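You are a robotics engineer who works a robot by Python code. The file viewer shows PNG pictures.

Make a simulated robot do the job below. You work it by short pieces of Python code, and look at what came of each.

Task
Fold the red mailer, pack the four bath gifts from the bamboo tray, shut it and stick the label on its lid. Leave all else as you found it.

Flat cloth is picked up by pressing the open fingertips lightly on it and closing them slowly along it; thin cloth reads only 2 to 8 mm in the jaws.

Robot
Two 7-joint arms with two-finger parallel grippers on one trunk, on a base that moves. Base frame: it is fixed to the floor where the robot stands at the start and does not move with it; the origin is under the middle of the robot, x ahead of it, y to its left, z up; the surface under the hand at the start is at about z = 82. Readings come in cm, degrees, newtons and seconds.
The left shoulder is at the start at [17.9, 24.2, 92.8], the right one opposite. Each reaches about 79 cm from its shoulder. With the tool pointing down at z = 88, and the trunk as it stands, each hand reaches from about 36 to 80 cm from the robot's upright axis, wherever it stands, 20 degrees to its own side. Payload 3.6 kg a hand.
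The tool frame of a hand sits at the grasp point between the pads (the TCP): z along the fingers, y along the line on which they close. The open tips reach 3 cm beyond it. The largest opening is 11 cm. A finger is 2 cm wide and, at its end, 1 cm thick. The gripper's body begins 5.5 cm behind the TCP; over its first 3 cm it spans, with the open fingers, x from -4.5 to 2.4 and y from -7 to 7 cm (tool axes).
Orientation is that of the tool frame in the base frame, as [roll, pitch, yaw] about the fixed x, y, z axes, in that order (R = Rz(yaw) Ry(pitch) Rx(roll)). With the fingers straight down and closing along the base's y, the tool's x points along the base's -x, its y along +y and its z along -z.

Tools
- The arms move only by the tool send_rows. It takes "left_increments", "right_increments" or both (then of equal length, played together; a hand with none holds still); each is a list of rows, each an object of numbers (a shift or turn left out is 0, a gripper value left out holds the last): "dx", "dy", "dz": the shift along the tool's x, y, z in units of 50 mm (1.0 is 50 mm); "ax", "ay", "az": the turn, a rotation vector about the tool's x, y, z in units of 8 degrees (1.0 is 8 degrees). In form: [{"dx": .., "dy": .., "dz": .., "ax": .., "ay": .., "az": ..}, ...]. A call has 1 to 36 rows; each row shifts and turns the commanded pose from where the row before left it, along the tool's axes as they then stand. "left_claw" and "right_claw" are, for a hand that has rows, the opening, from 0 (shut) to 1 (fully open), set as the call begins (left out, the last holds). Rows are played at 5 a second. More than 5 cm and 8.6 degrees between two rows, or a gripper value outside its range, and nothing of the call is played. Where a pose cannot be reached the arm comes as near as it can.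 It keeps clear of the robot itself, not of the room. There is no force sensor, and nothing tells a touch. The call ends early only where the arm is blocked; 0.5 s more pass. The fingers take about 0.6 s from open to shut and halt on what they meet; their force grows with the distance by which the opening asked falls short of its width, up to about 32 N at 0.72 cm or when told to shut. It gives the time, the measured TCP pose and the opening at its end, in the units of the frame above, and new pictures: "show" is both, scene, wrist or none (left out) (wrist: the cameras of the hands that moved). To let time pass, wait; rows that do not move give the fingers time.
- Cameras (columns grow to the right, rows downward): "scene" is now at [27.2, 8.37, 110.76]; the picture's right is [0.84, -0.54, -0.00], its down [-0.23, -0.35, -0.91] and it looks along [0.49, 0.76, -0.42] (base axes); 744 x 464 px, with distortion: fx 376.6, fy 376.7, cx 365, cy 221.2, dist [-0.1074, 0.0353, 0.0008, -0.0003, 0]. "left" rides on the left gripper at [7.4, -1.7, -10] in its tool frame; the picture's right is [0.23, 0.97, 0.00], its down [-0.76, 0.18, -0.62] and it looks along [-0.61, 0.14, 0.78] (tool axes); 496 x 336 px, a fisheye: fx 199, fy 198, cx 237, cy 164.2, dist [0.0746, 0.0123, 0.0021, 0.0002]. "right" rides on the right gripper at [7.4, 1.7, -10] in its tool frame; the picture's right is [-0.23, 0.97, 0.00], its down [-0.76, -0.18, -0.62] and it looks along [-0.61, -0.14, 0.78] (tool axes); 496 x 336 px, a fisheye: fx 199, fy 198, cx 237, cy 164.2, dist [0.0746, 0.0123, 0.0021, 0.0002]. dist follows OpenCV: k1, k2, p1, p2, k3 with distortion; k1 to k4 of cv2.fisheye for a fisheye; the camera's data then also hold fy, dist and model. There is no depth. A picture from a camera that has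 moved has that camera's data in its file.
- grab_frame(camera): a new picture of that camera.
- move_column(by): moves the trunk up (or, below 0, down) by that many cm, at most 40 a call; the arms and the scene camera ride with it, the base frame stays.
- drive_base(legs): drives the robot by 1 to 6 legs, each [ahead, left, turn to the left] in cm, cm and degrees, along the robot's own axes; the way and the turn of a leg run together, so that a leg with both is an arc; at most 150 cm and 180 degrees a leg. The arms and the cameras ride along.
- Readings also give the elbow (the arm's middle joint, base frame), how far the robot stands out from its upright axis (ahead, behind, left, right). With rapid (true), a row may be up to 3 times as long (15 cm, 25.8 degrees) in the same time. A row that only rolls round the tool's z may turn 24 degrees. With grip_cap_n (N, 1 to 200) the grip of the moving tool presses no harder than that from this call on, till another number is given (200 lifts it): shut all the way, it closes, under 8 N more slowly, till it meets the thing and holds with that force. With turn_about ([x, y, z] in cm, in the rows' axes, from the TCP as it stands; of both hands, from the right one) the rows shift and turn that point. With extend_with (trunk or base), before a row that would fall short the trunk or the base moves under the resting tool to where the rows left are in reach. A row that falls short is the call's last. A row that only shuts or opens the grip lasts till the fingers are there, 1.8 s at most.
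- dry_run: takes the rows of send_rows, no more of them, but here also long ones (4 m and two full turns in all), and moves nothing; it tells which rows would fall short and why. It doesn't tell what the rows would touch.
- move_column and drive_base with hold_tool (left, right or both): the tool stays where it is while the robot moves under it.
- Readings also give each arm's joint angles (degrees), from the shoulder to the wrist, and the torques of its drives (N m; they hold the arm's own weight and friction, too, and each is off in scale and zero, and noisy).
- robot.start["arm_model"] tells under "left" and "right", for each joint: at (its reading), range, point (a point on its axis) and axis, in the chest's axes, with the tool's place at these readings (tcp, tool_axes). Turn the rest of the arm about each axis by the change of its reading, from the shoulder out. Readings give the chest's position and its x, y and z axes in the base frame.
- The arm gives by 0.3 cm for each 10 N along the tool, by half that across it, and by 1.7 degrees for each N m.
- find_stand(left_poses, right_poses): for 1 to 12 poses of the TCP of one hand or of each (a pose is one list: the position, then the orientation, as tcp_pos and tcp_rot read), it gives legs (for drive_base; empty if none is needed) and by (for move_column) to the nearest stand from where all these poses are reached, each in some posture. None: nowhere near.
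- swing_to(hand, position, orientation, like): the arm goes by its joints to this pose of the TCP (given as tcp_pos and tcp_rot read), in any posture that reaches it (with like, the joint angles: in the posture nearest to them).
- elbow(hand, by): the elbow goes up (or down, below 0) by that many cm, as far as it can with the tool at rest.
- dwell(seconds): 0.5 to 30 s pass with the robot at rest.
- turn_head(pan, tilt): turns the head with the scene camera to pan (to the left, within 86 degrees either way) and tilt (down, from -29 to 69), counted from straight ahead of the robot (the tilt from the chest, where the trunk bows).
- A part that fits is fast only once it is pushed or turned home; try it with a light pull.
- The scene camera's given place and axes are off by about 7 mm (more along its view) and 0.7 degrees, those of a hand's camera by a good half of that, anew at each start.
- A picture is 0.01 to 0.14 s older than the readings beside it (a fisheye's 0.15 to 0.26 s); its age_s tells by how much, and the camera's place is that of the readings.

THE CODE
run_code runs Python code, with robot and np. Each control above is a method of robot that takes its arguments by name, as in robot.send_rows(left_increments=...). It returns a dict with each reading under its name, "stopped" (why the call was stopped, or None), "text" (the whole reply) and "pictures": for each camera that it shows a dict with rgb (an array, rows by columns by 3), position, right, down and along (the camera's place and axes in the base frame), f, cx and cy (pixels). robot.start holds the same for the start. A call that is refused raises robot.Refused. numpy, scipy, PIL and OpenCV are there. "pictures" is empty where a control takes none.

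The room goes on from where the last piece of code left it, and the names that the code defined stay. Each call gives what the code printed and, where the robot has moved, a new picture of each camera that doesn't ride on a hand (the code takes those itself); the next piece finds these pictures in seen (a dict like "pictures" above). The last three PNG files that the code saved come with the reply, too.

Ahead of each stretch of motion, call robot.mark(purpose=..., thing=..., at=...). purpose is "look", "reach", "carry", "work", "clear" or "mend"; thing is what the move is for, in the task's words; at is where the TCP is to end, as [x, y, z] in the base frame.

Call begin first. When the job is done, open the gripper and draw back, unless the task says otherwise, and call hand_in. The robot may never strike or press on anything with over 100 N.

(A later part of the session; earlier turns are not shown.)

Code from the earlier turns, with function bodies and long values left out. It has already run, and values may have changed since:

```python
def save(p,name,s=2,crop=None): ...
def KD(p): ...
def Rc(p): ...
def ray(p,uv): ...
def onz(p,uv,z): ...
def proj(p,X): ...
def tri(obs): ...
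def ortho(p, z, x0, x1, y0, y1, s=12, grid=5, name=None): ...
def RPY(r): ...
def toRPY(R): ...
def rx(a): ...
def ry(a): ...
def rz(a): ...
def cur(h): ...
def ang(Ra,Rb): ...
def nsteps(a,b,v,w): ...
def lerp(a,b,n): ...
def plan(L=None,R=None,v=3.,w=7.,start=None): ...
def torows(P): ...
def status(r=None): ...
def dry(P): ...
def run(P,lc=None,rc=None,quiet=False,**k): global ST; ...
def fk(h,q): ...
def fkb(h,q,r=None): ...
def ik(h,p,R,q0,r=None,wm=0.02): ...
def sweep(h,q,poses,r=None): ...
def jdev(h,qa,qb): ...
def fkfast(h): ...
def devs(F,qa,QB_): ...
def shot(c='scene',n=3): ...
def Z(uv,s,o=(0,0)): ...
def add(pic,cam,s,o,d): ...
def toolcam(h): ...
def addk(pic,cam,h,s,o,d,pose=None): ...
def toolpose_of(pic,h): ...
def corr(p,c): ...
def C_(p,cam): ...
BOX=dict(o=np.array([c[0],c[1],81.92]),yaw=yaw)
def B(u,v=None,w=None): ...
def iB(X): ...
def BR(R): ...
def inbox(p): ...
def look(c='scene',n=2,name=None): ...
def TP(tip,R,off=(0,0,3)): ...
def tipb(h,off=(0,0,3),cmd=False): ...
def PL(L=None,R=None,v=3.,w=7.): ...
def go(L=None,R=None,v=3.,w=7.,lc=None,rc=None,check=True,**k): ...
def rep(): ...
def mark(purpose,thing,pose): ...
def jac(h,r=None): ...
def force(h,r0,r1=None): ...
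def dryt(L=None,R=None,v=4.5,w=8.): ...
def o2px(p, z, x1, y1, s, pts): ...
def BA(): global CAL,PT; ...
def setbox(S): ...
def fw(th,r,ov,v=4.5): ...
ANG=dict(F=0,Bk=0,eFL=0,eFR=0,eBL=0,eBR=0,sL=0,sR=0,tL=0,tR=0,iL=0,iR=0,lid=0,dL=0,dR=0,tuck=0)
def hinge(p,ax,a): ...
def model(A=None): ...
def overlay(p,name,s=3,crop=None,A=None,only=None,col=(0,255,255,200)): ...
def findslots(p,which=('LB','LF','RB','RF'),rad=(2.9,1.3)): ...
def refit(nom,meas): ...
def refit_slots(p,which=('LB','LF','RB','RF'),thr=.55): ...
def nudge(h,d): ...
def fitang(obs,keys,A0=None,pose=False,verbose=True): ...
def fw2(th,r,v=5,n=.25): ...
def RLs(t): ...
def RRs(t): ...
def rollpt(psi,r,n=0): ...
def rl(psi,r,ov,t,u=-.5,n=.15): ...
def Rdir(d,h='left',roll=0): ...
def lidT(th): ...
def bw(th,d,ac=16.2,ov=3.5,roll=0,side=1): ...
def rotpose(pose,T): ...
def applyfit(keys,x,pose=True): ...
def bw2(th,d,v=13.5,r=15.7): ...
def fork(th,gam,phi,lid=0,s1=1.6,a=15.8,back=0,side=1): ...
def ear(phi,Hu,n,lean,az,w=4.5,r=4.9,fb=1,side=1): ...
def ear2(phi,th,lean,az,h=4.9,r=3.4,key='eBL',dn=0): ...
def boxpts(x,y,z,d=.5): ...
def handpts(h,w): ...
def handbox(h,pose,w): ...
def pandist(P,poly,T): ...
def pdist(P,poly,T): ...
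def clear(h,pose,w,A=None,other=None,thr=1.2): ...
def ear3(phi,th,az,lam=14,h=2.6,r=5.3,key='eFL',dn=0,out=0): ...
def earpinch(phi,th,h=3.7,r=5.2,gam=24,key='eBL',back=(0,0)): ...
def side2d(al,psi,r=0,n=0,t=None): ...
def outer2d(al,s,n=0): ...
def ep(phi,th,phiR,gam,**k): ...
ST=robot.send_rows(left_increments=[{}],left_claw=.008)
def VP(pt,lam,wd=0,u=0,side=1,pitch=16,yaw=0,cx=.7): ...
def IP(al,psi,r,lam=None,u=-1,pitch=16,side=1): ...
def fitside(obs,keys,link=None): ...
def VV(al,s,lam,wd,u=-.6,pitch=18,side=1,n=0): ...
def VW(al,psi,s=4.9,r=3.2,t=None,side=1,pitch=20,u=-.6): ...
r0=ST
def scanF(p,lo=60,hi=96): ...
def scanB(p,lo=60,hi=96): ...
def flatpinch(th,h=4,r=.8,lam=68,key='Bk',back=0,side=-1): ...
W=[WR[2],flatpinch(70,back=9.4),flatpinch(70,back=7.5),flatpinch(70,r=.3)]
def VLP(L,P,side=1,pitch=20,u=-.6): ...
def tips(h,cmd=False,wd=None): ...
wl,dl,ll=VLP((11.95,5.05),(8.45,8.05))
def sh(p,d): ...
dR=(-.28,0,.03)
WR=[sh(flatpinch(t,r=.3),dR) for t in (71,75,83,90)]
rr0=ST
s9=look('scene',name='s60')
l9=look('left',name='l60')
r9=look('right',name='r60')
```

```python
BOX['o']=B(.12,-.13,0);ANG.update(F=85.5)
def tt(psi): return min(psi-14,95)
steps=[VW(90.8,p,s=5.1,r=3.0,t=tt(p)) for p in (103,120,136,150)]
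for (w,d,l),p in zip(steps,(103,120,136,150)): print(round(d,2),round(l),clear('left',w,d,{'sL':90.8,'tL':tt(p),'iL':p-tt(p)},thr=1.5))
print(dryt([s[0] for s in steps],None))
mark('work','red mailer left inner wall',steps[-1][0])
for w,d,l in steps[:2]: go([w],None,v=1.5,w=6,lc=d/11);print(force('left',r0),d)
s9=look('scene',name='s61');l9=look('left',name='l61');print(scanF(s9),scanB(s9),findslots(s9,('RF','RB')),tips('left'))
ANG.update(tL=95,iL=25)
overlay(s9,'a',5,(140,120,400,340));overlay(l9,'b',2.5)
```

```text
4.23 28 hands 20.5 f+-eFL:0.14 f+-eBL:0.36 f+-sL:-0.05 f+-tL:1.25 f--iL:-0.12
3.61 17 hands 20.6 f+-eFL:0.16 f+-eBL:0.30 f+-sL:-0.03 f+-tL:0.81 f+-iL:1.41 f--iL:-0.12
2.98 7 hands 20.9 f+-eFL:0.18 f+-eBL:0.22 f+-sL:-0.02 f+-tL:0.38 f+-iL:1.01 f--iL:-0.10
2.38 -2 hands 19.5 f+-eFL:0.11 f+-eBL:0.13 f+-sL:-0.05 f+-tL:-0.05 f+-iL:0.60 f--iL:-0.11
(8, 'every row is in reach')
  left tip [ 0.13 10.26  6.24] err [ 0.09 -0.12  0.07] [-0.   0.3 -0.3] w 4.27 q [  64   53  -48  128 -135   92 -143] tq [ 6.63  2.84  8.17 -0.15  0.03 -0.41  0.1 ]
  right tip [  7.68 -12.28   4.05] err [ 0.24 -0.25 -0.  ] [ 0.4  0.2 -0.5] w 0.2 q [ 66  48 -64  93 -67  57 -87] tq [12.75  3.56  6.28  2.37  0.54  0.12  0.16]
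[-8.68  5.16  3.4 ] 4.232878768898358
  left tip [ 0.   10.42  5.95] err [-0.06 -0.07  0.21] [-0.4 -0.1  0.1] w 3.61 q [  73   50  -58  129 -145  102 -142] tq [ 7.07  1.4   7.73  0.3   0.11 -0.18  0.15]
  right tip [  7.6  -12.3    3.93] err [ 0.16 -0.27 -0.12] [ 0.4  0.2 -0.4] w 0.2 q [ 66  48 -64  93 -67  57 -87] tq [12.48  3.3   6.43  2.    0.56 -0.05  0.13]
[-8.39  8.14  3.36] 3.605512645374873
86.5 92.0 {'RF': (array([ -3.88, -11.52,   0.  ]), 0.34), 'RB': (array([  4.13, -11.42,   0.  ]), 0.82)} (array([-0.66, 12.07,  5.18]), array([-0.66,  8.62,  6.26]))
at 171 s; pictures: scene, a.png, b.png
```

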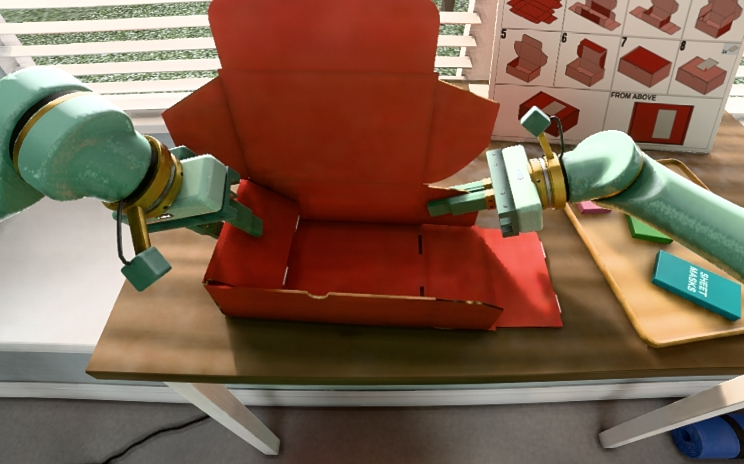

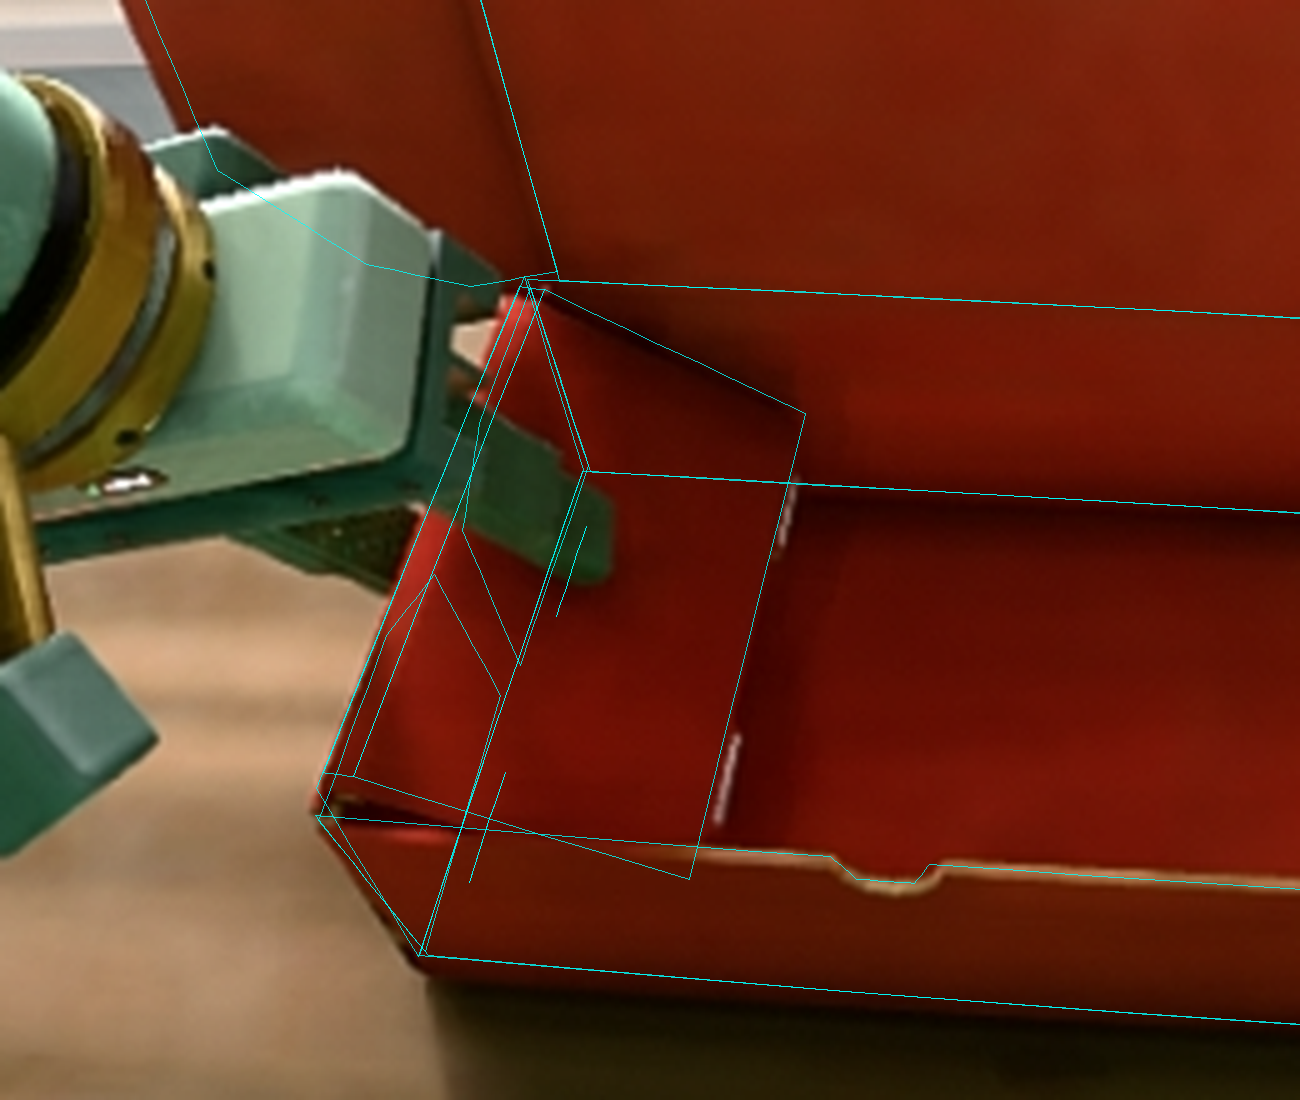

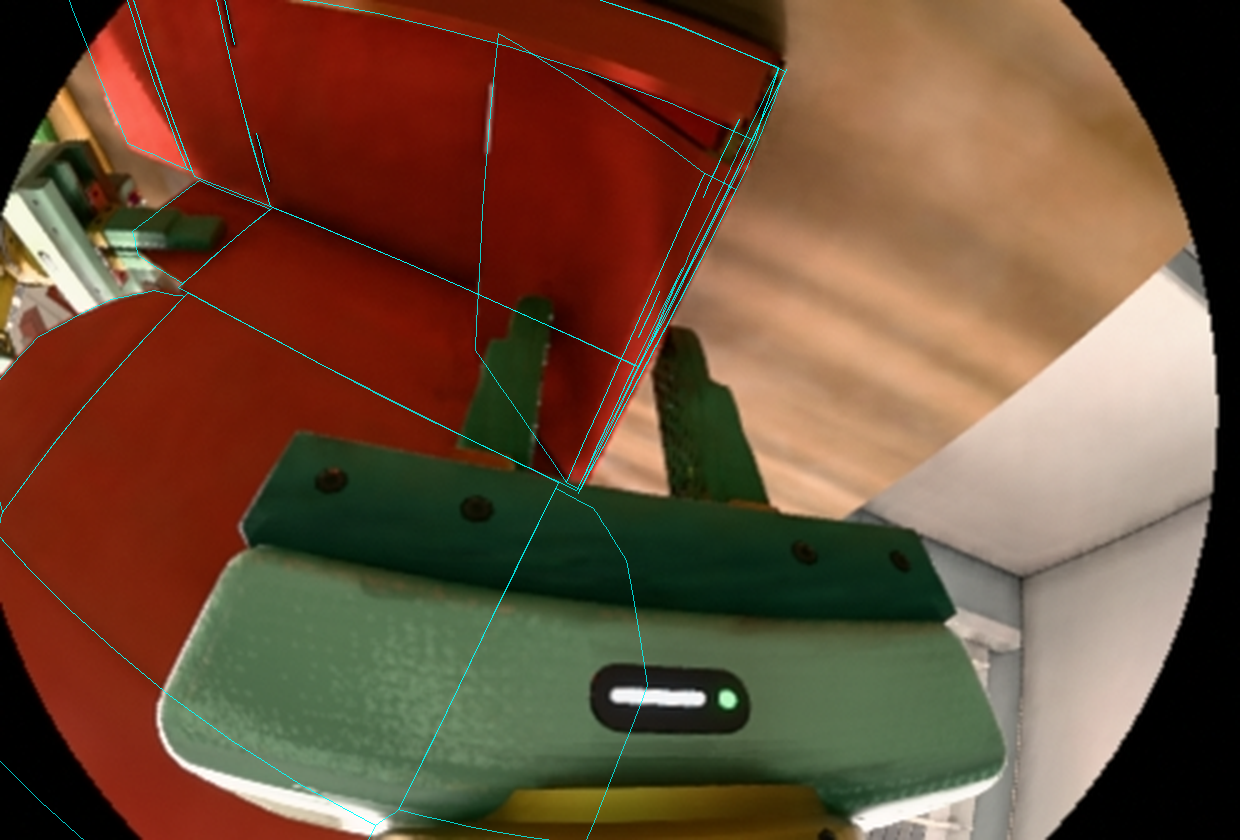

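```python
refit([(-7.7,12.1),(4.08,-11.45),(-4.08,-11.45)],[(-8.0,12.1),(4.13,-11.42),(-4.0,-11.48)])
steps=[VW(90.3,p,s=s_,r=r_,t=tt(p)) for p,s_,r_ in ((136,4.9,3.0),(150,4.5,3.1))]
print([(round(d,2),round(l,1)) for w,d,l in steps],dryt([s[0] for s in steps],None))
mark('work','red mailer left inner wall',steps[-1][0])
for w,d,l in steps: go([w],None,v=1.5,w=6,lc=d/11);print(force('left',r0),d)
s9=look('scene',name='s62');l9=look('left',name='l62');r9=look('right',name='r62');print(scanF(s9),scanB(s9),findslots(s9,('RF','RB')),tips('left'))
ANG.update(tL=95,iL=55,F=88)
overlay(s9,'a',5,(140,120,400,340));overlay(l9,'b',2.5);save(r9,'c',6,(80,10,240,140))
```

```text
shift [-0.11  0.03] turn 0.77 resid 0.07
[(np.float64(3.01), np.float64(11.6)), (np.float64(2.48), np.float64(10.7))] (2, 'every row is in reach')
  left tip [ 0.08 10.68  5.55] err [ 0.02 -0.06  0.23] [-0.5 -0.1 -0.3] w 3.04 q [  77   48  -62  129 -149  108 -142] tq [ 7.    1.68  7.86 -0.44  0.22  0.06  0.1 ]
  right tip [  7.52 -12.4    3.92] err [ 0.14 -0.23 -0.12] [ 0.3  0.3 -0.3] w 0.2 q [ 66  48 -64  93 -67  57 -87] tq [12.85  4.83  6.43  1.82  0.34 -0.05  0.17]
[-9.    7.39  4.12] 3.0113901912413192
  left tip [ 0.14 10.86  4.82] err [ 0.1  -0.16 -0.02] [-0.2  0.2 -0.1] w 2.34 q [  80   49  -66  129 -148  106 -141] tq [ 7.31  1.78  8.23 -0.5  -0.05 -0.1   0.13]
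  right tip [  7.53 -12.39   3.92] err [ 0.15 -0.22 -0.12] [ 0.3  0.3 -0.3] w 0.2 q [ 66  48 -64  93 -67  57 -87] tq [12.57  4.76  6.62  1.66  0.44 -0.11  0.1 ]
[-9.6   7.14  3.64] 2.4760232784725775
86.5 91.0 {'RF': (array([ -3.93, -11.47,   0.  ]), 0.33), 'RB': (array([  4.03, -11.47,   0.  ]), 0.82)} (array([-0.52, 11.97,  4.36]), array([-0.52,  9.67,  4.8 ]))
at 173 s; pictures: scene, a.png, b.png, c.png
```

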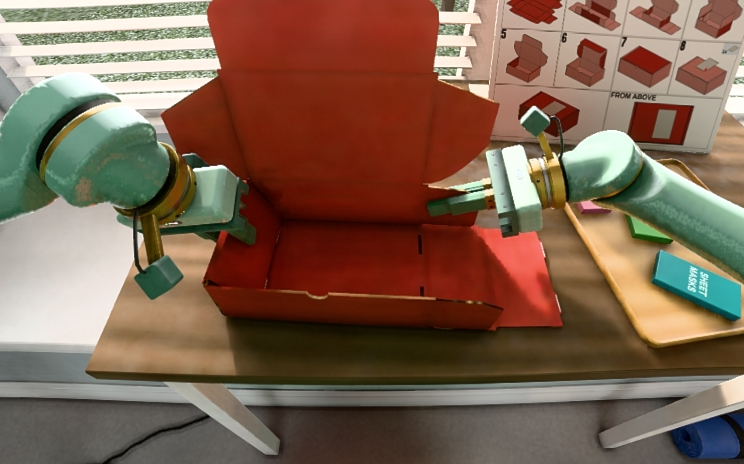

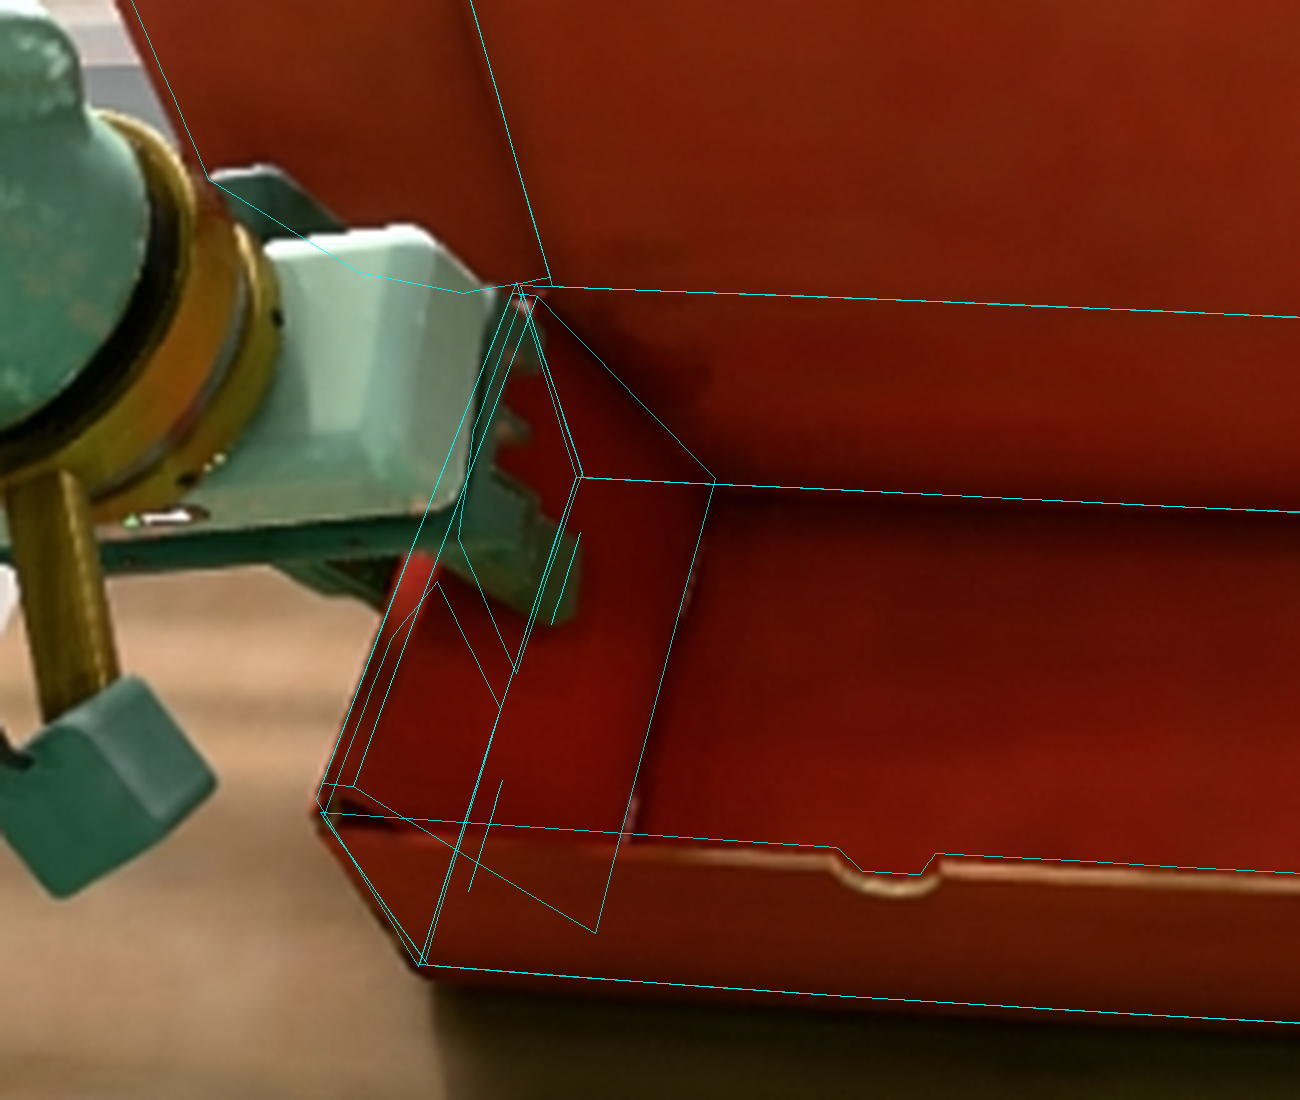

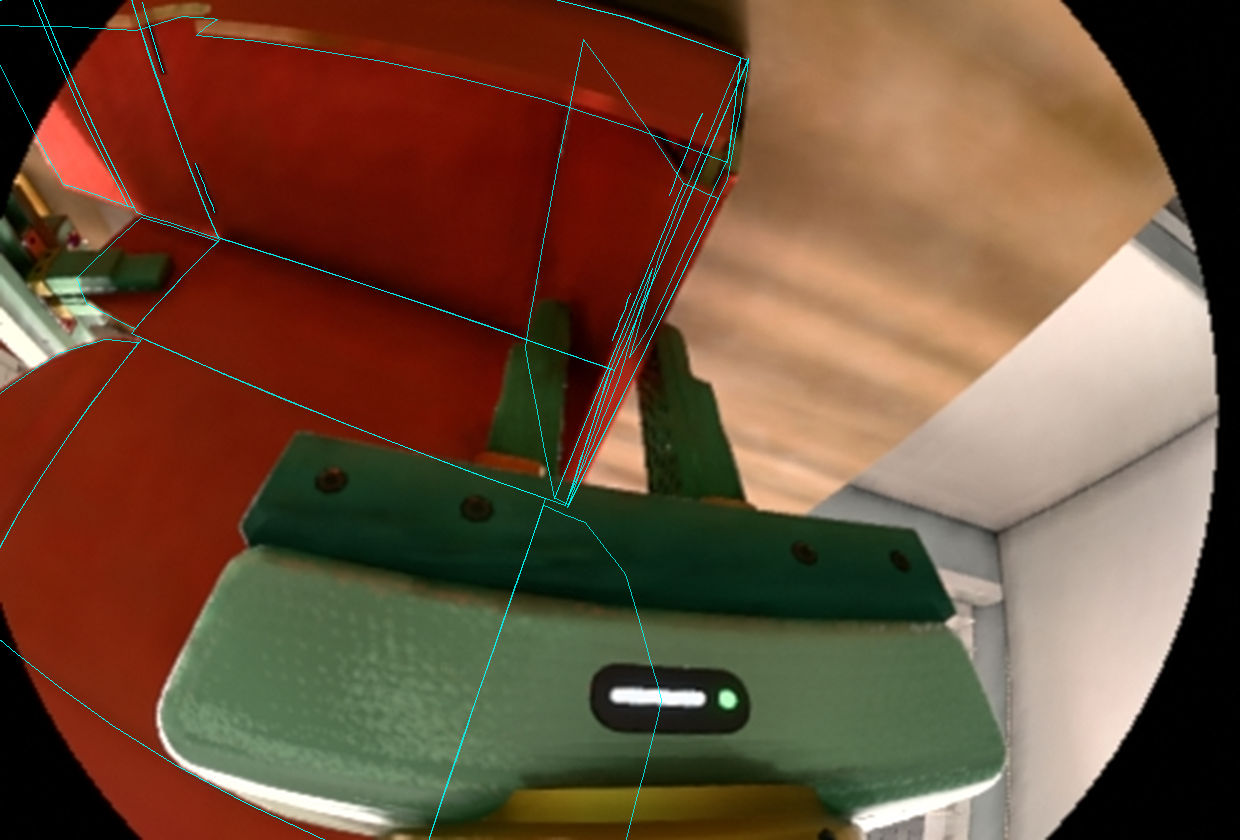

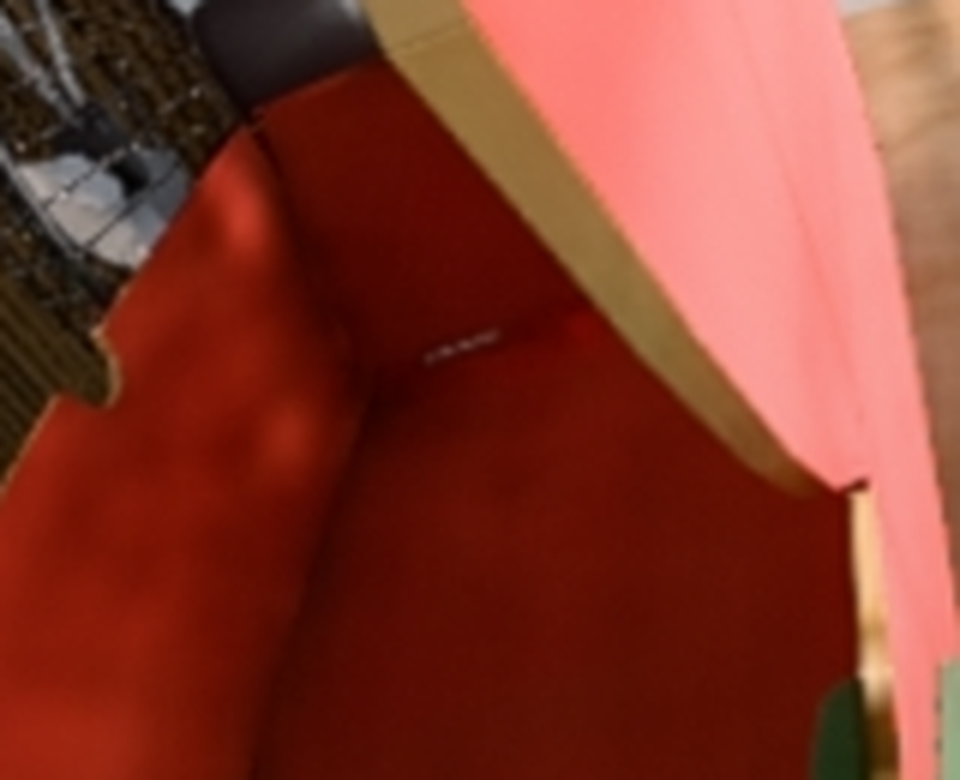

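```python
a1=VLP((12.15,2.9),(9.85,3.25),u=-.1);a2=VLP((12.2,1.3),(10.2,1.5),u=.5);a3=(VP((11.78,1.15),0,0,.55,1,20),0,0)
for (w,d,l),p in zip((a1,a2,a3),(162,170,180)): print(round(d,2),round(l),clear('left',w,max(d,.85),{'sL':90,'tL':90,'iL':p-90},thr=1.6))
print(dryt([a1[0],a2[0],a3[0]],None))
mark('work','red mailer left inner wall',a3[0])
go([a1[0],a2[0]],None,v=1.0,w=5,lc=2.1/11);print(force('left',r0),tips('left'))
s9=look('scene',name='s63');l9=look('left',name='l63');r9=look('right',name='r63');print(scanF(s9),scanB(s9),findslots(s9,('RF','RB')))
ANG.update(sL=90,tL=90,iL=80,F=87)
overlay(s9,'a',5,(140,120,400,340));overlay(l9,'b',2.5);save(r9,'c',6,(80,10,240,140))
```

```text
2.33 9 hands 20.5 f+-eFL:0.27 f+-eBL:0.20 f+-sL:-0.09 f+-tL:0.64 f+-iL:1.28 f--eFL:1.37 f--eBL:1.47 f--sL:1.44 f--tL:0.79 f--iL:0.02
2.01 6 hands 19.4 f+-base:1.08 f+-eFL:0.44 f+-eBL:0.21 f+-sL:-0.04 f+-tL:0.61 f+-iL:1.25 f+-table:1.36 f--base:1.27 f--eFL:1.04 f--eBL:1.10 f--sL:1.15 f--tL:0.51 f--iL:0.03 body-eFL:1.38 body-sL:1.00 body-tL:0.99 body-iL:1.04
0 0 hands 18.8 f+-base:0.93 f+-eFL:0.21 f+-eBL:0.21 f+-sL:-0.02 f+-tL:-0.02 f+-iL:0.63 f+-table:1.30 f--base:0.92 f--eFL:0.39 f--eBL:0.39 f--sL:0.62 f--tL:-0.03 f--iL:-0.03 f--table:1.30 body-eFL:1.17 body-sL:0.80 body-tL:0.78 body-iL:0.80
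(3, 'every row is in reach')
  err left [-0.2  -0.26  1.14] 1.2
  left tip [ 1.   10.88  2.78] err [-0.15 -0.28  1.14] [-1.   0.1 -0.6] w 2.54 q [  84   47  -75  126 -150  103 -139] tq [ 2.99  3.75 -0.78 -3.96 -0.4   0.64  0.  ]
  right tip [  7.45 -12.48   4.01] err [ 0.07 -0.31 -0.04] [ 0.4  0.2 -0.4] w 0.2 q [ 66  48 -64  93 -67  57 -87] tq [12.66  5.14  7.07  2.28  0.54  0.11  0.11]
[-15.57   3.91  25.43] (array([ 0.35, 12.12,  2.39]), array([0.32, 9.6 , 2.69]))
86.5 90.5 {'RF': (array([ -4.03, -11.42,   0.  ]), 0.33), 'RB': (array([  3.98, -11.47,   0.  ]), 0.81)}
at 174 s; pictures: scene, a.png, b.png, c.png
```

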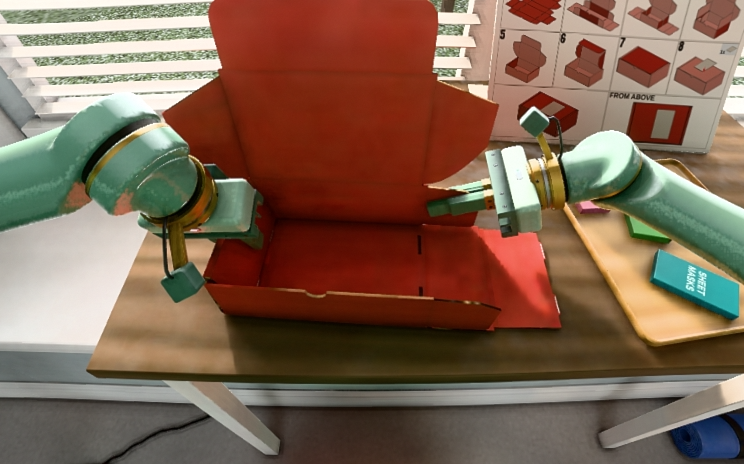

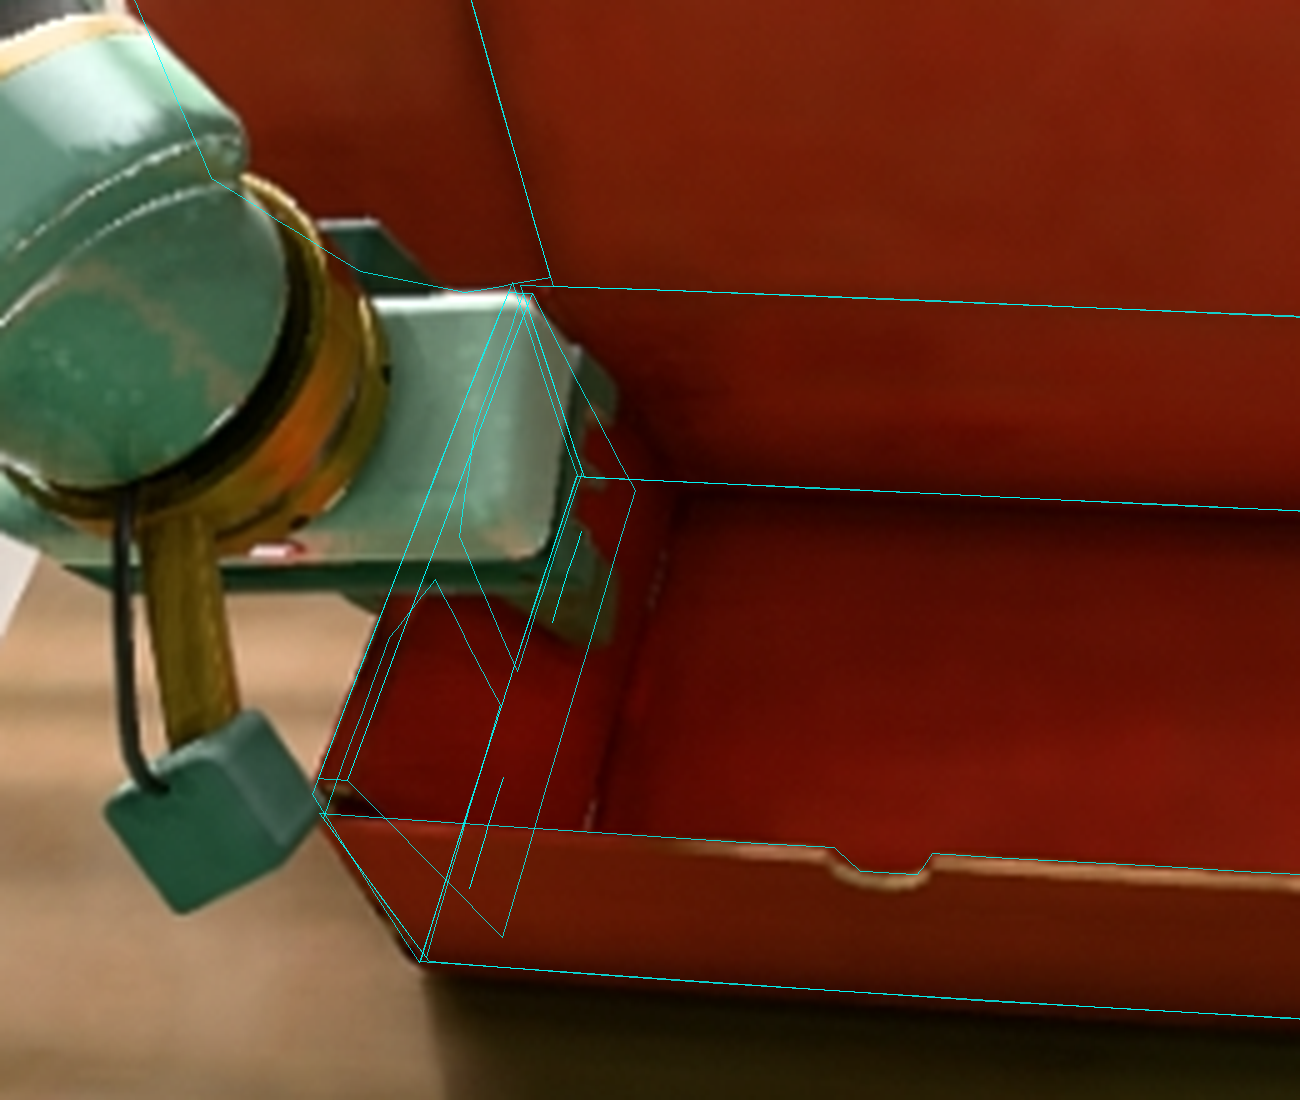

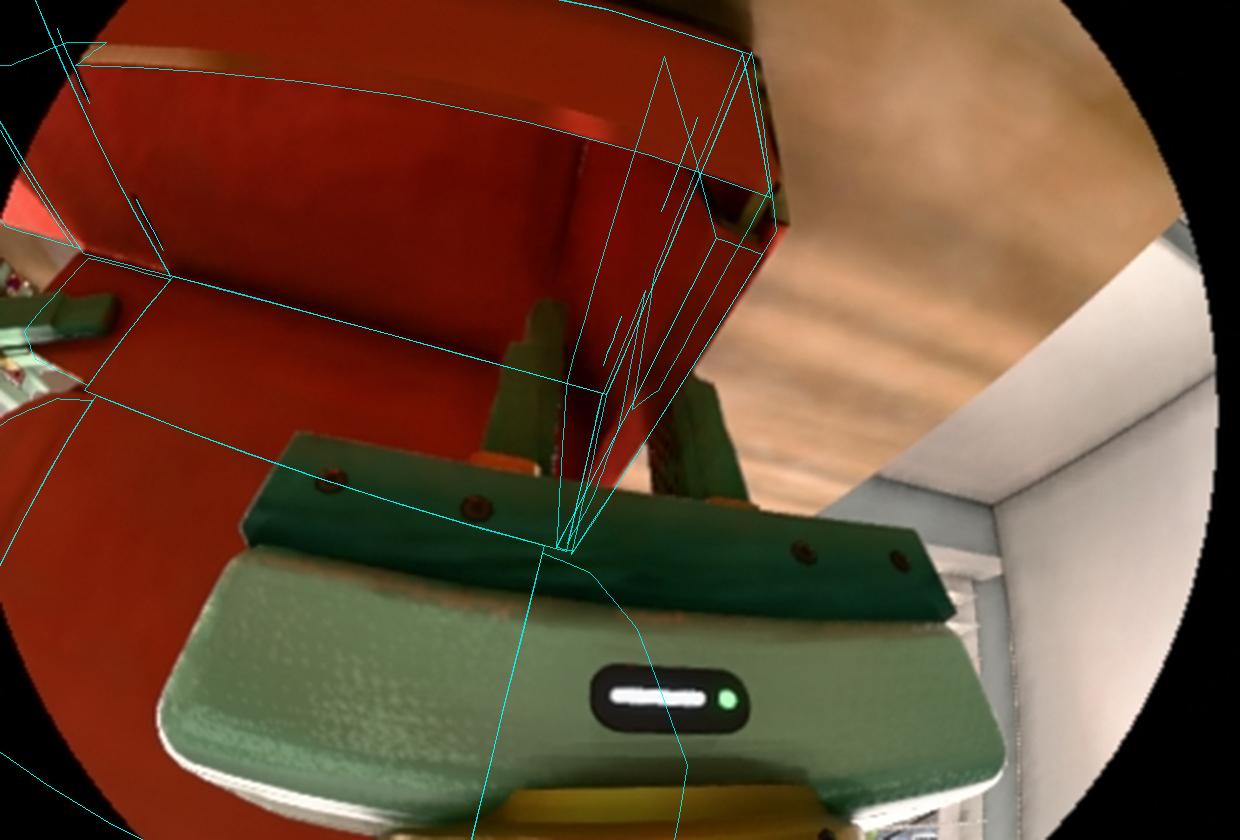

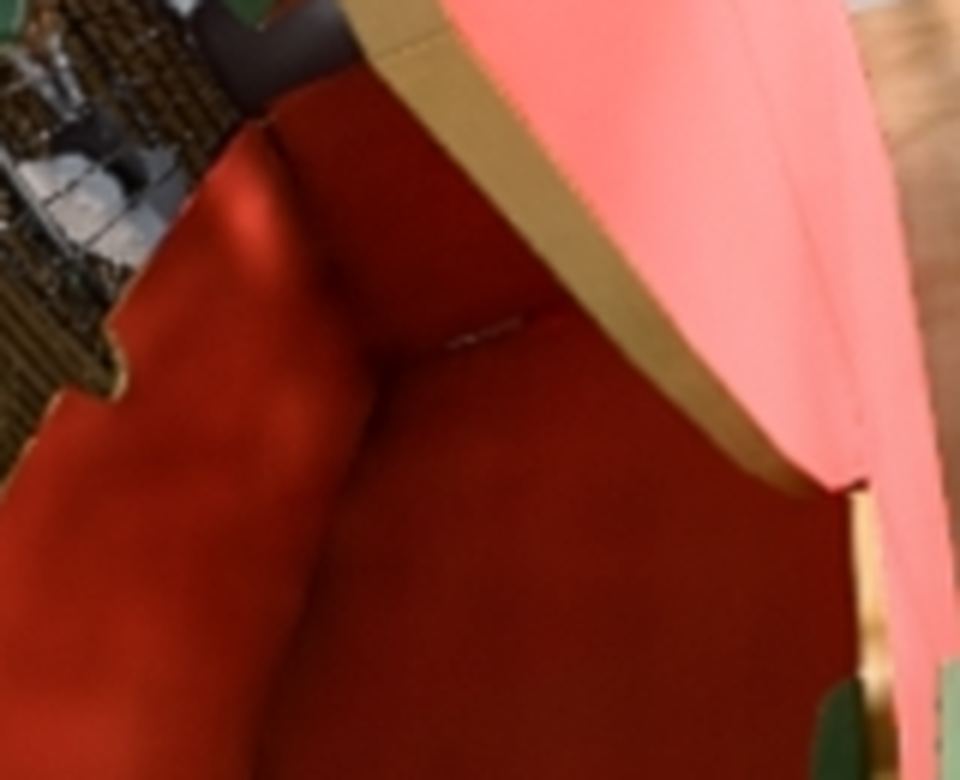

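```python
BOX['o']=B(-.08,0,0)
def VT(wd,lam,w=1.3,u=.5,side=1,pitch=20,vo=12.225):
    return VP((vo+max(0,-np.tan(np.radians(lam)))*(7.6-w),w),lam,wd,u,side,pitch)
b0=VT(4.3,-4,w=2.4,u=.2);b1=VT(4.3,-4,w=1.4);print(tips('left',True),iB(b1[0]+b1[1]@[.7,-2.15,3]),dryt([b0,b1],None))
mark('mend','red mailer left inner wall',VT(.85,0))
go([b0,b1],None,v=1.1,w=8,lc=4.3/11);print(force('left',r0),tips('left'));r1=ST
s9=look('scene',name='s64');save(s9,'c',5,(140,120,400,340))
go([VT(3.1,-4,w=1.4)],None,v=2,lc=3.1/11);print(force('left',r1))
s9=look('scene',name='s65');l9=look('left',name='l65');print(scanF(s9),scanB(s9),findslots(s9,('RF','RB')))
ANG.update(tL=85,iL=80)
overlay(s9,'a',5,(140,120,400,340));overlay(l9,'b',2.5)
```

```text
(array([ 0.58, 12.46,  1.27]), array([0.58, 9.94, 1.53])) [0.5  8.37 1.1 ] (3, 'every row is in reach')
  left tip [ 1.11 10.36  1.47] err [-0.04 -0.12 -0.01] [-0.2  0.2 -0.2] w 4.31 q [  96   40  -92  123 -153  107 -133] tq [ 8.4   0.25  9.52 -0.45 -0.17 -0.26  0.1 ]
  right tip [  7.7  -12.45   3.93] err [ 0.24 -0.29 -0.11] [ 0.3 -0.  -0.2] w 0.2 q [ 66  48 -64  93 -67  57 -88] tq [12.58  4.58  6.53  2.36  0.32 -0.08  0.07]
[-9.65 10.02  2.11] (array([ 0.46, 12.53,  1.38]), array([0.44, 8.23, 1.1 ]))
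  left tip [ 1.15 10.93  1.49] err [ 0.01 -0.11 -0.03] [-1.   0.3 -0.4] w 3.3 q [  96   41  -91  124 -152  106 -134] tq [ 8.32  1.46  8.61 -0.73 -0.43  0.25  0.07]
  right tip [  7.62 -12.17   3.86] err [ 0.16 -0.   -0.19] [ 0.4 -0.1 -0.1] w 0.2 q [ 66  48 -64  93 -67  57 -88] tq [12.87  4.88  7.41  1.18  0.45 -0.08  0.08]
[ 0.57 -3.19  0.44]
88.0 90.5 {'RF': (array([ -3.98, -11.22,   0.  ]), 0.35), 'RB': (array([  4.08, -11.27,   0.  ]), 0.8)}
at 176 s; pictures: scene, c.png, a.png, b.png
```

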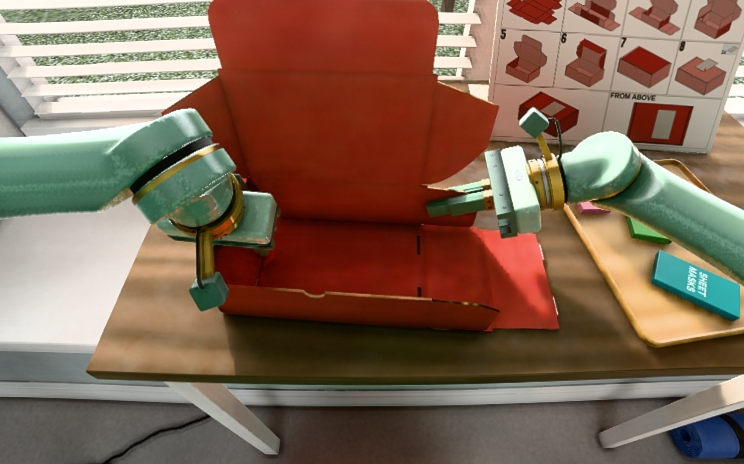

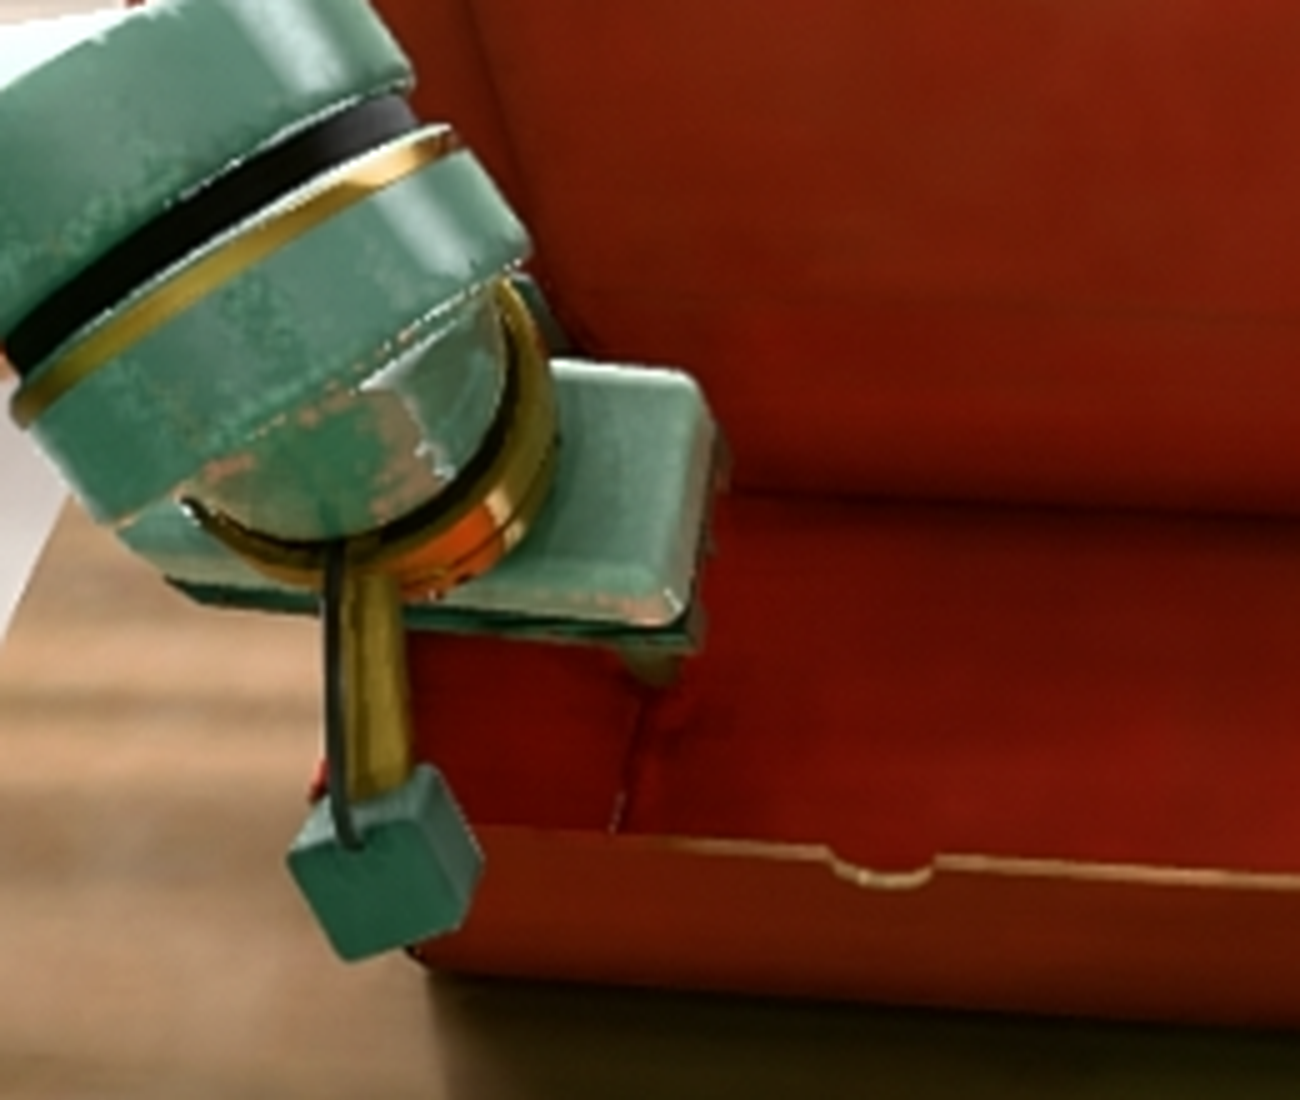

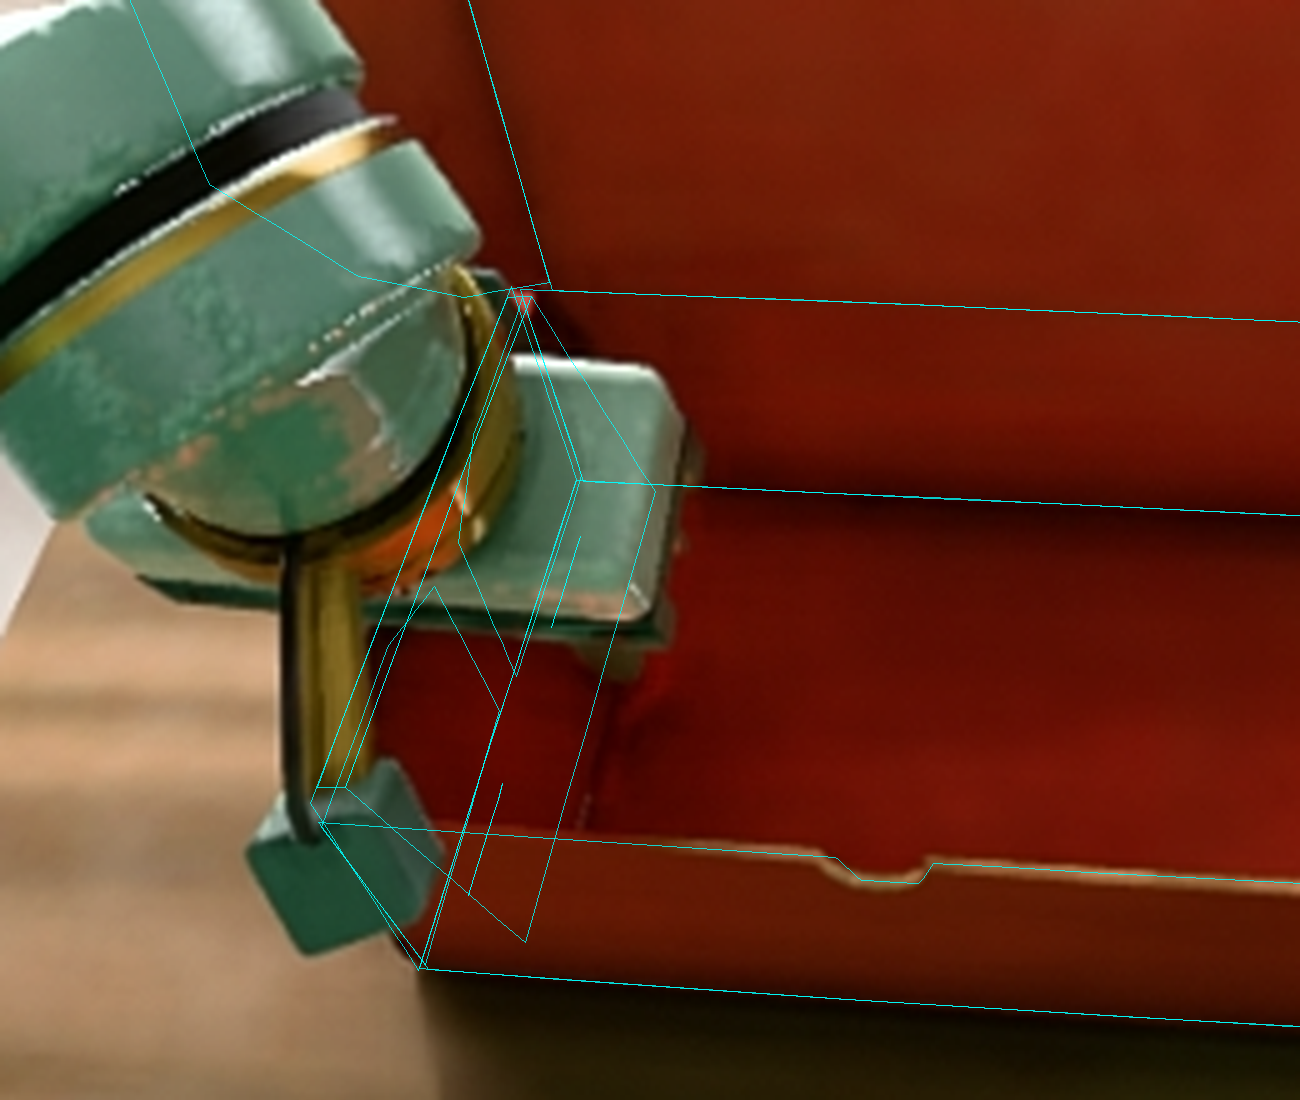

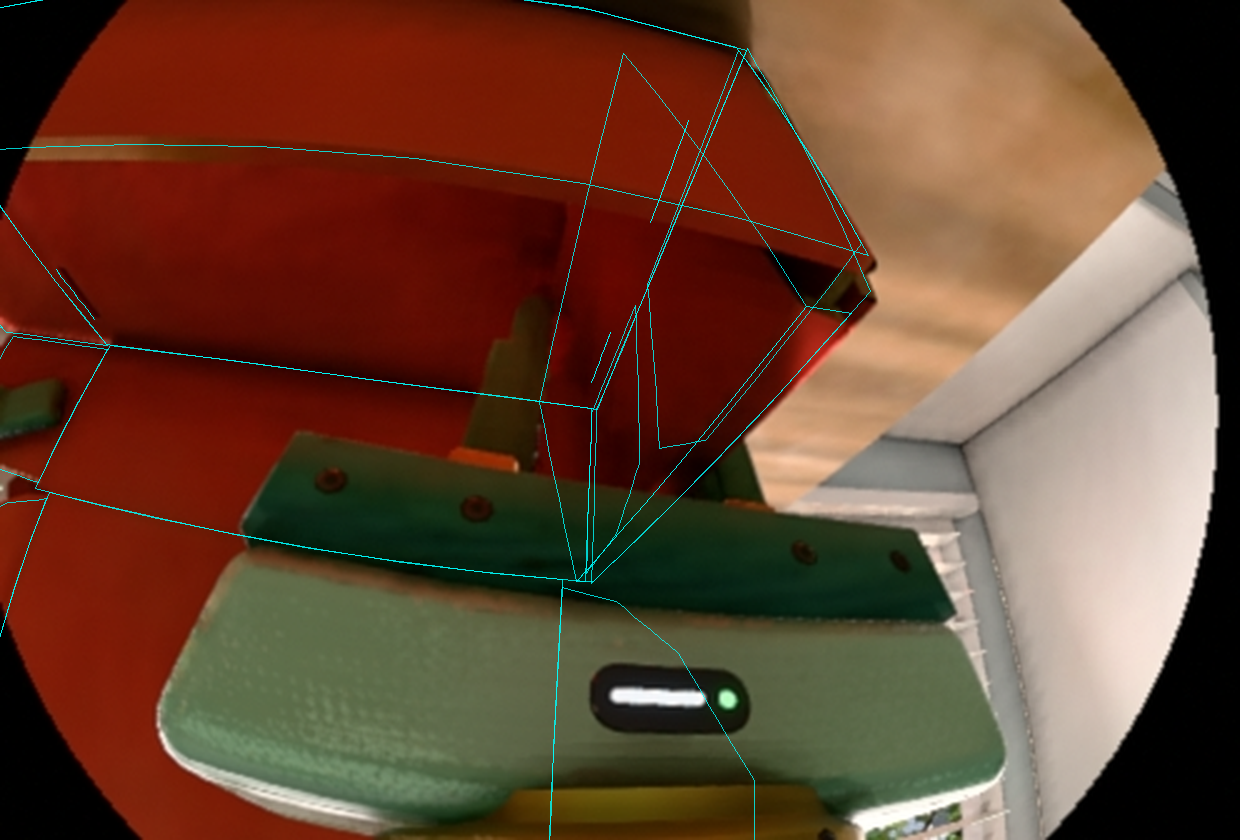

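```python
BOX['o']=B(0,.15,0)
mark('work','red mailer left inner wall',VT(.85,0))
go([VT(2.2,-2.5,w=1.45)],None,v=2,lc=2.0/11);print(force('left',r1),tips('left'))
s9=look('scene',name='s66');l9=look('left',name='l66');print(scanF(s9),scanB(s9),findslots(s9,('RF','RB')))
ANG.update(tL=75,iL=95)
overlay(s9,'a',5,(140,120,400,340));overlay(l9,'b',2.5)
```

```text
err left [-0.02 -0.03  0.17] 1.7
  left tip [ 1.14 11.27  1.81] err [-0.01 -0.03  0.17] [-1.7  0.2 -0.4] w 2.1 q [  95   43  -90  124 -151  104 -134] tq [ 8.78  0.86  7.24 -0.77 -0.62  0.54  0.08]
  right tip [  7.59 -12.39   3.95] err [ 0.14 -0.08 -0.11] [ 0.6 -0.  -0.2] w 0.2 q [ 66  47 -64  93 -67  57 -88] tq [13.5   6.65  7.04  1.32  0.14 -0.26  0.13]
[ 0.42 -2.67  1.68] (array([ 0.49, 12.32,  1.59]), array([ 0.47, 10.23,  1.56]))
87.5 90.0 {'RF': (array([ -3.98, -11.32,   0.  ]), 0.47), 'RB': (array([  4.08, -11.37,   0.  ]), 0.81)}
at 176 s; pictures: scene, a.png, b.png
```

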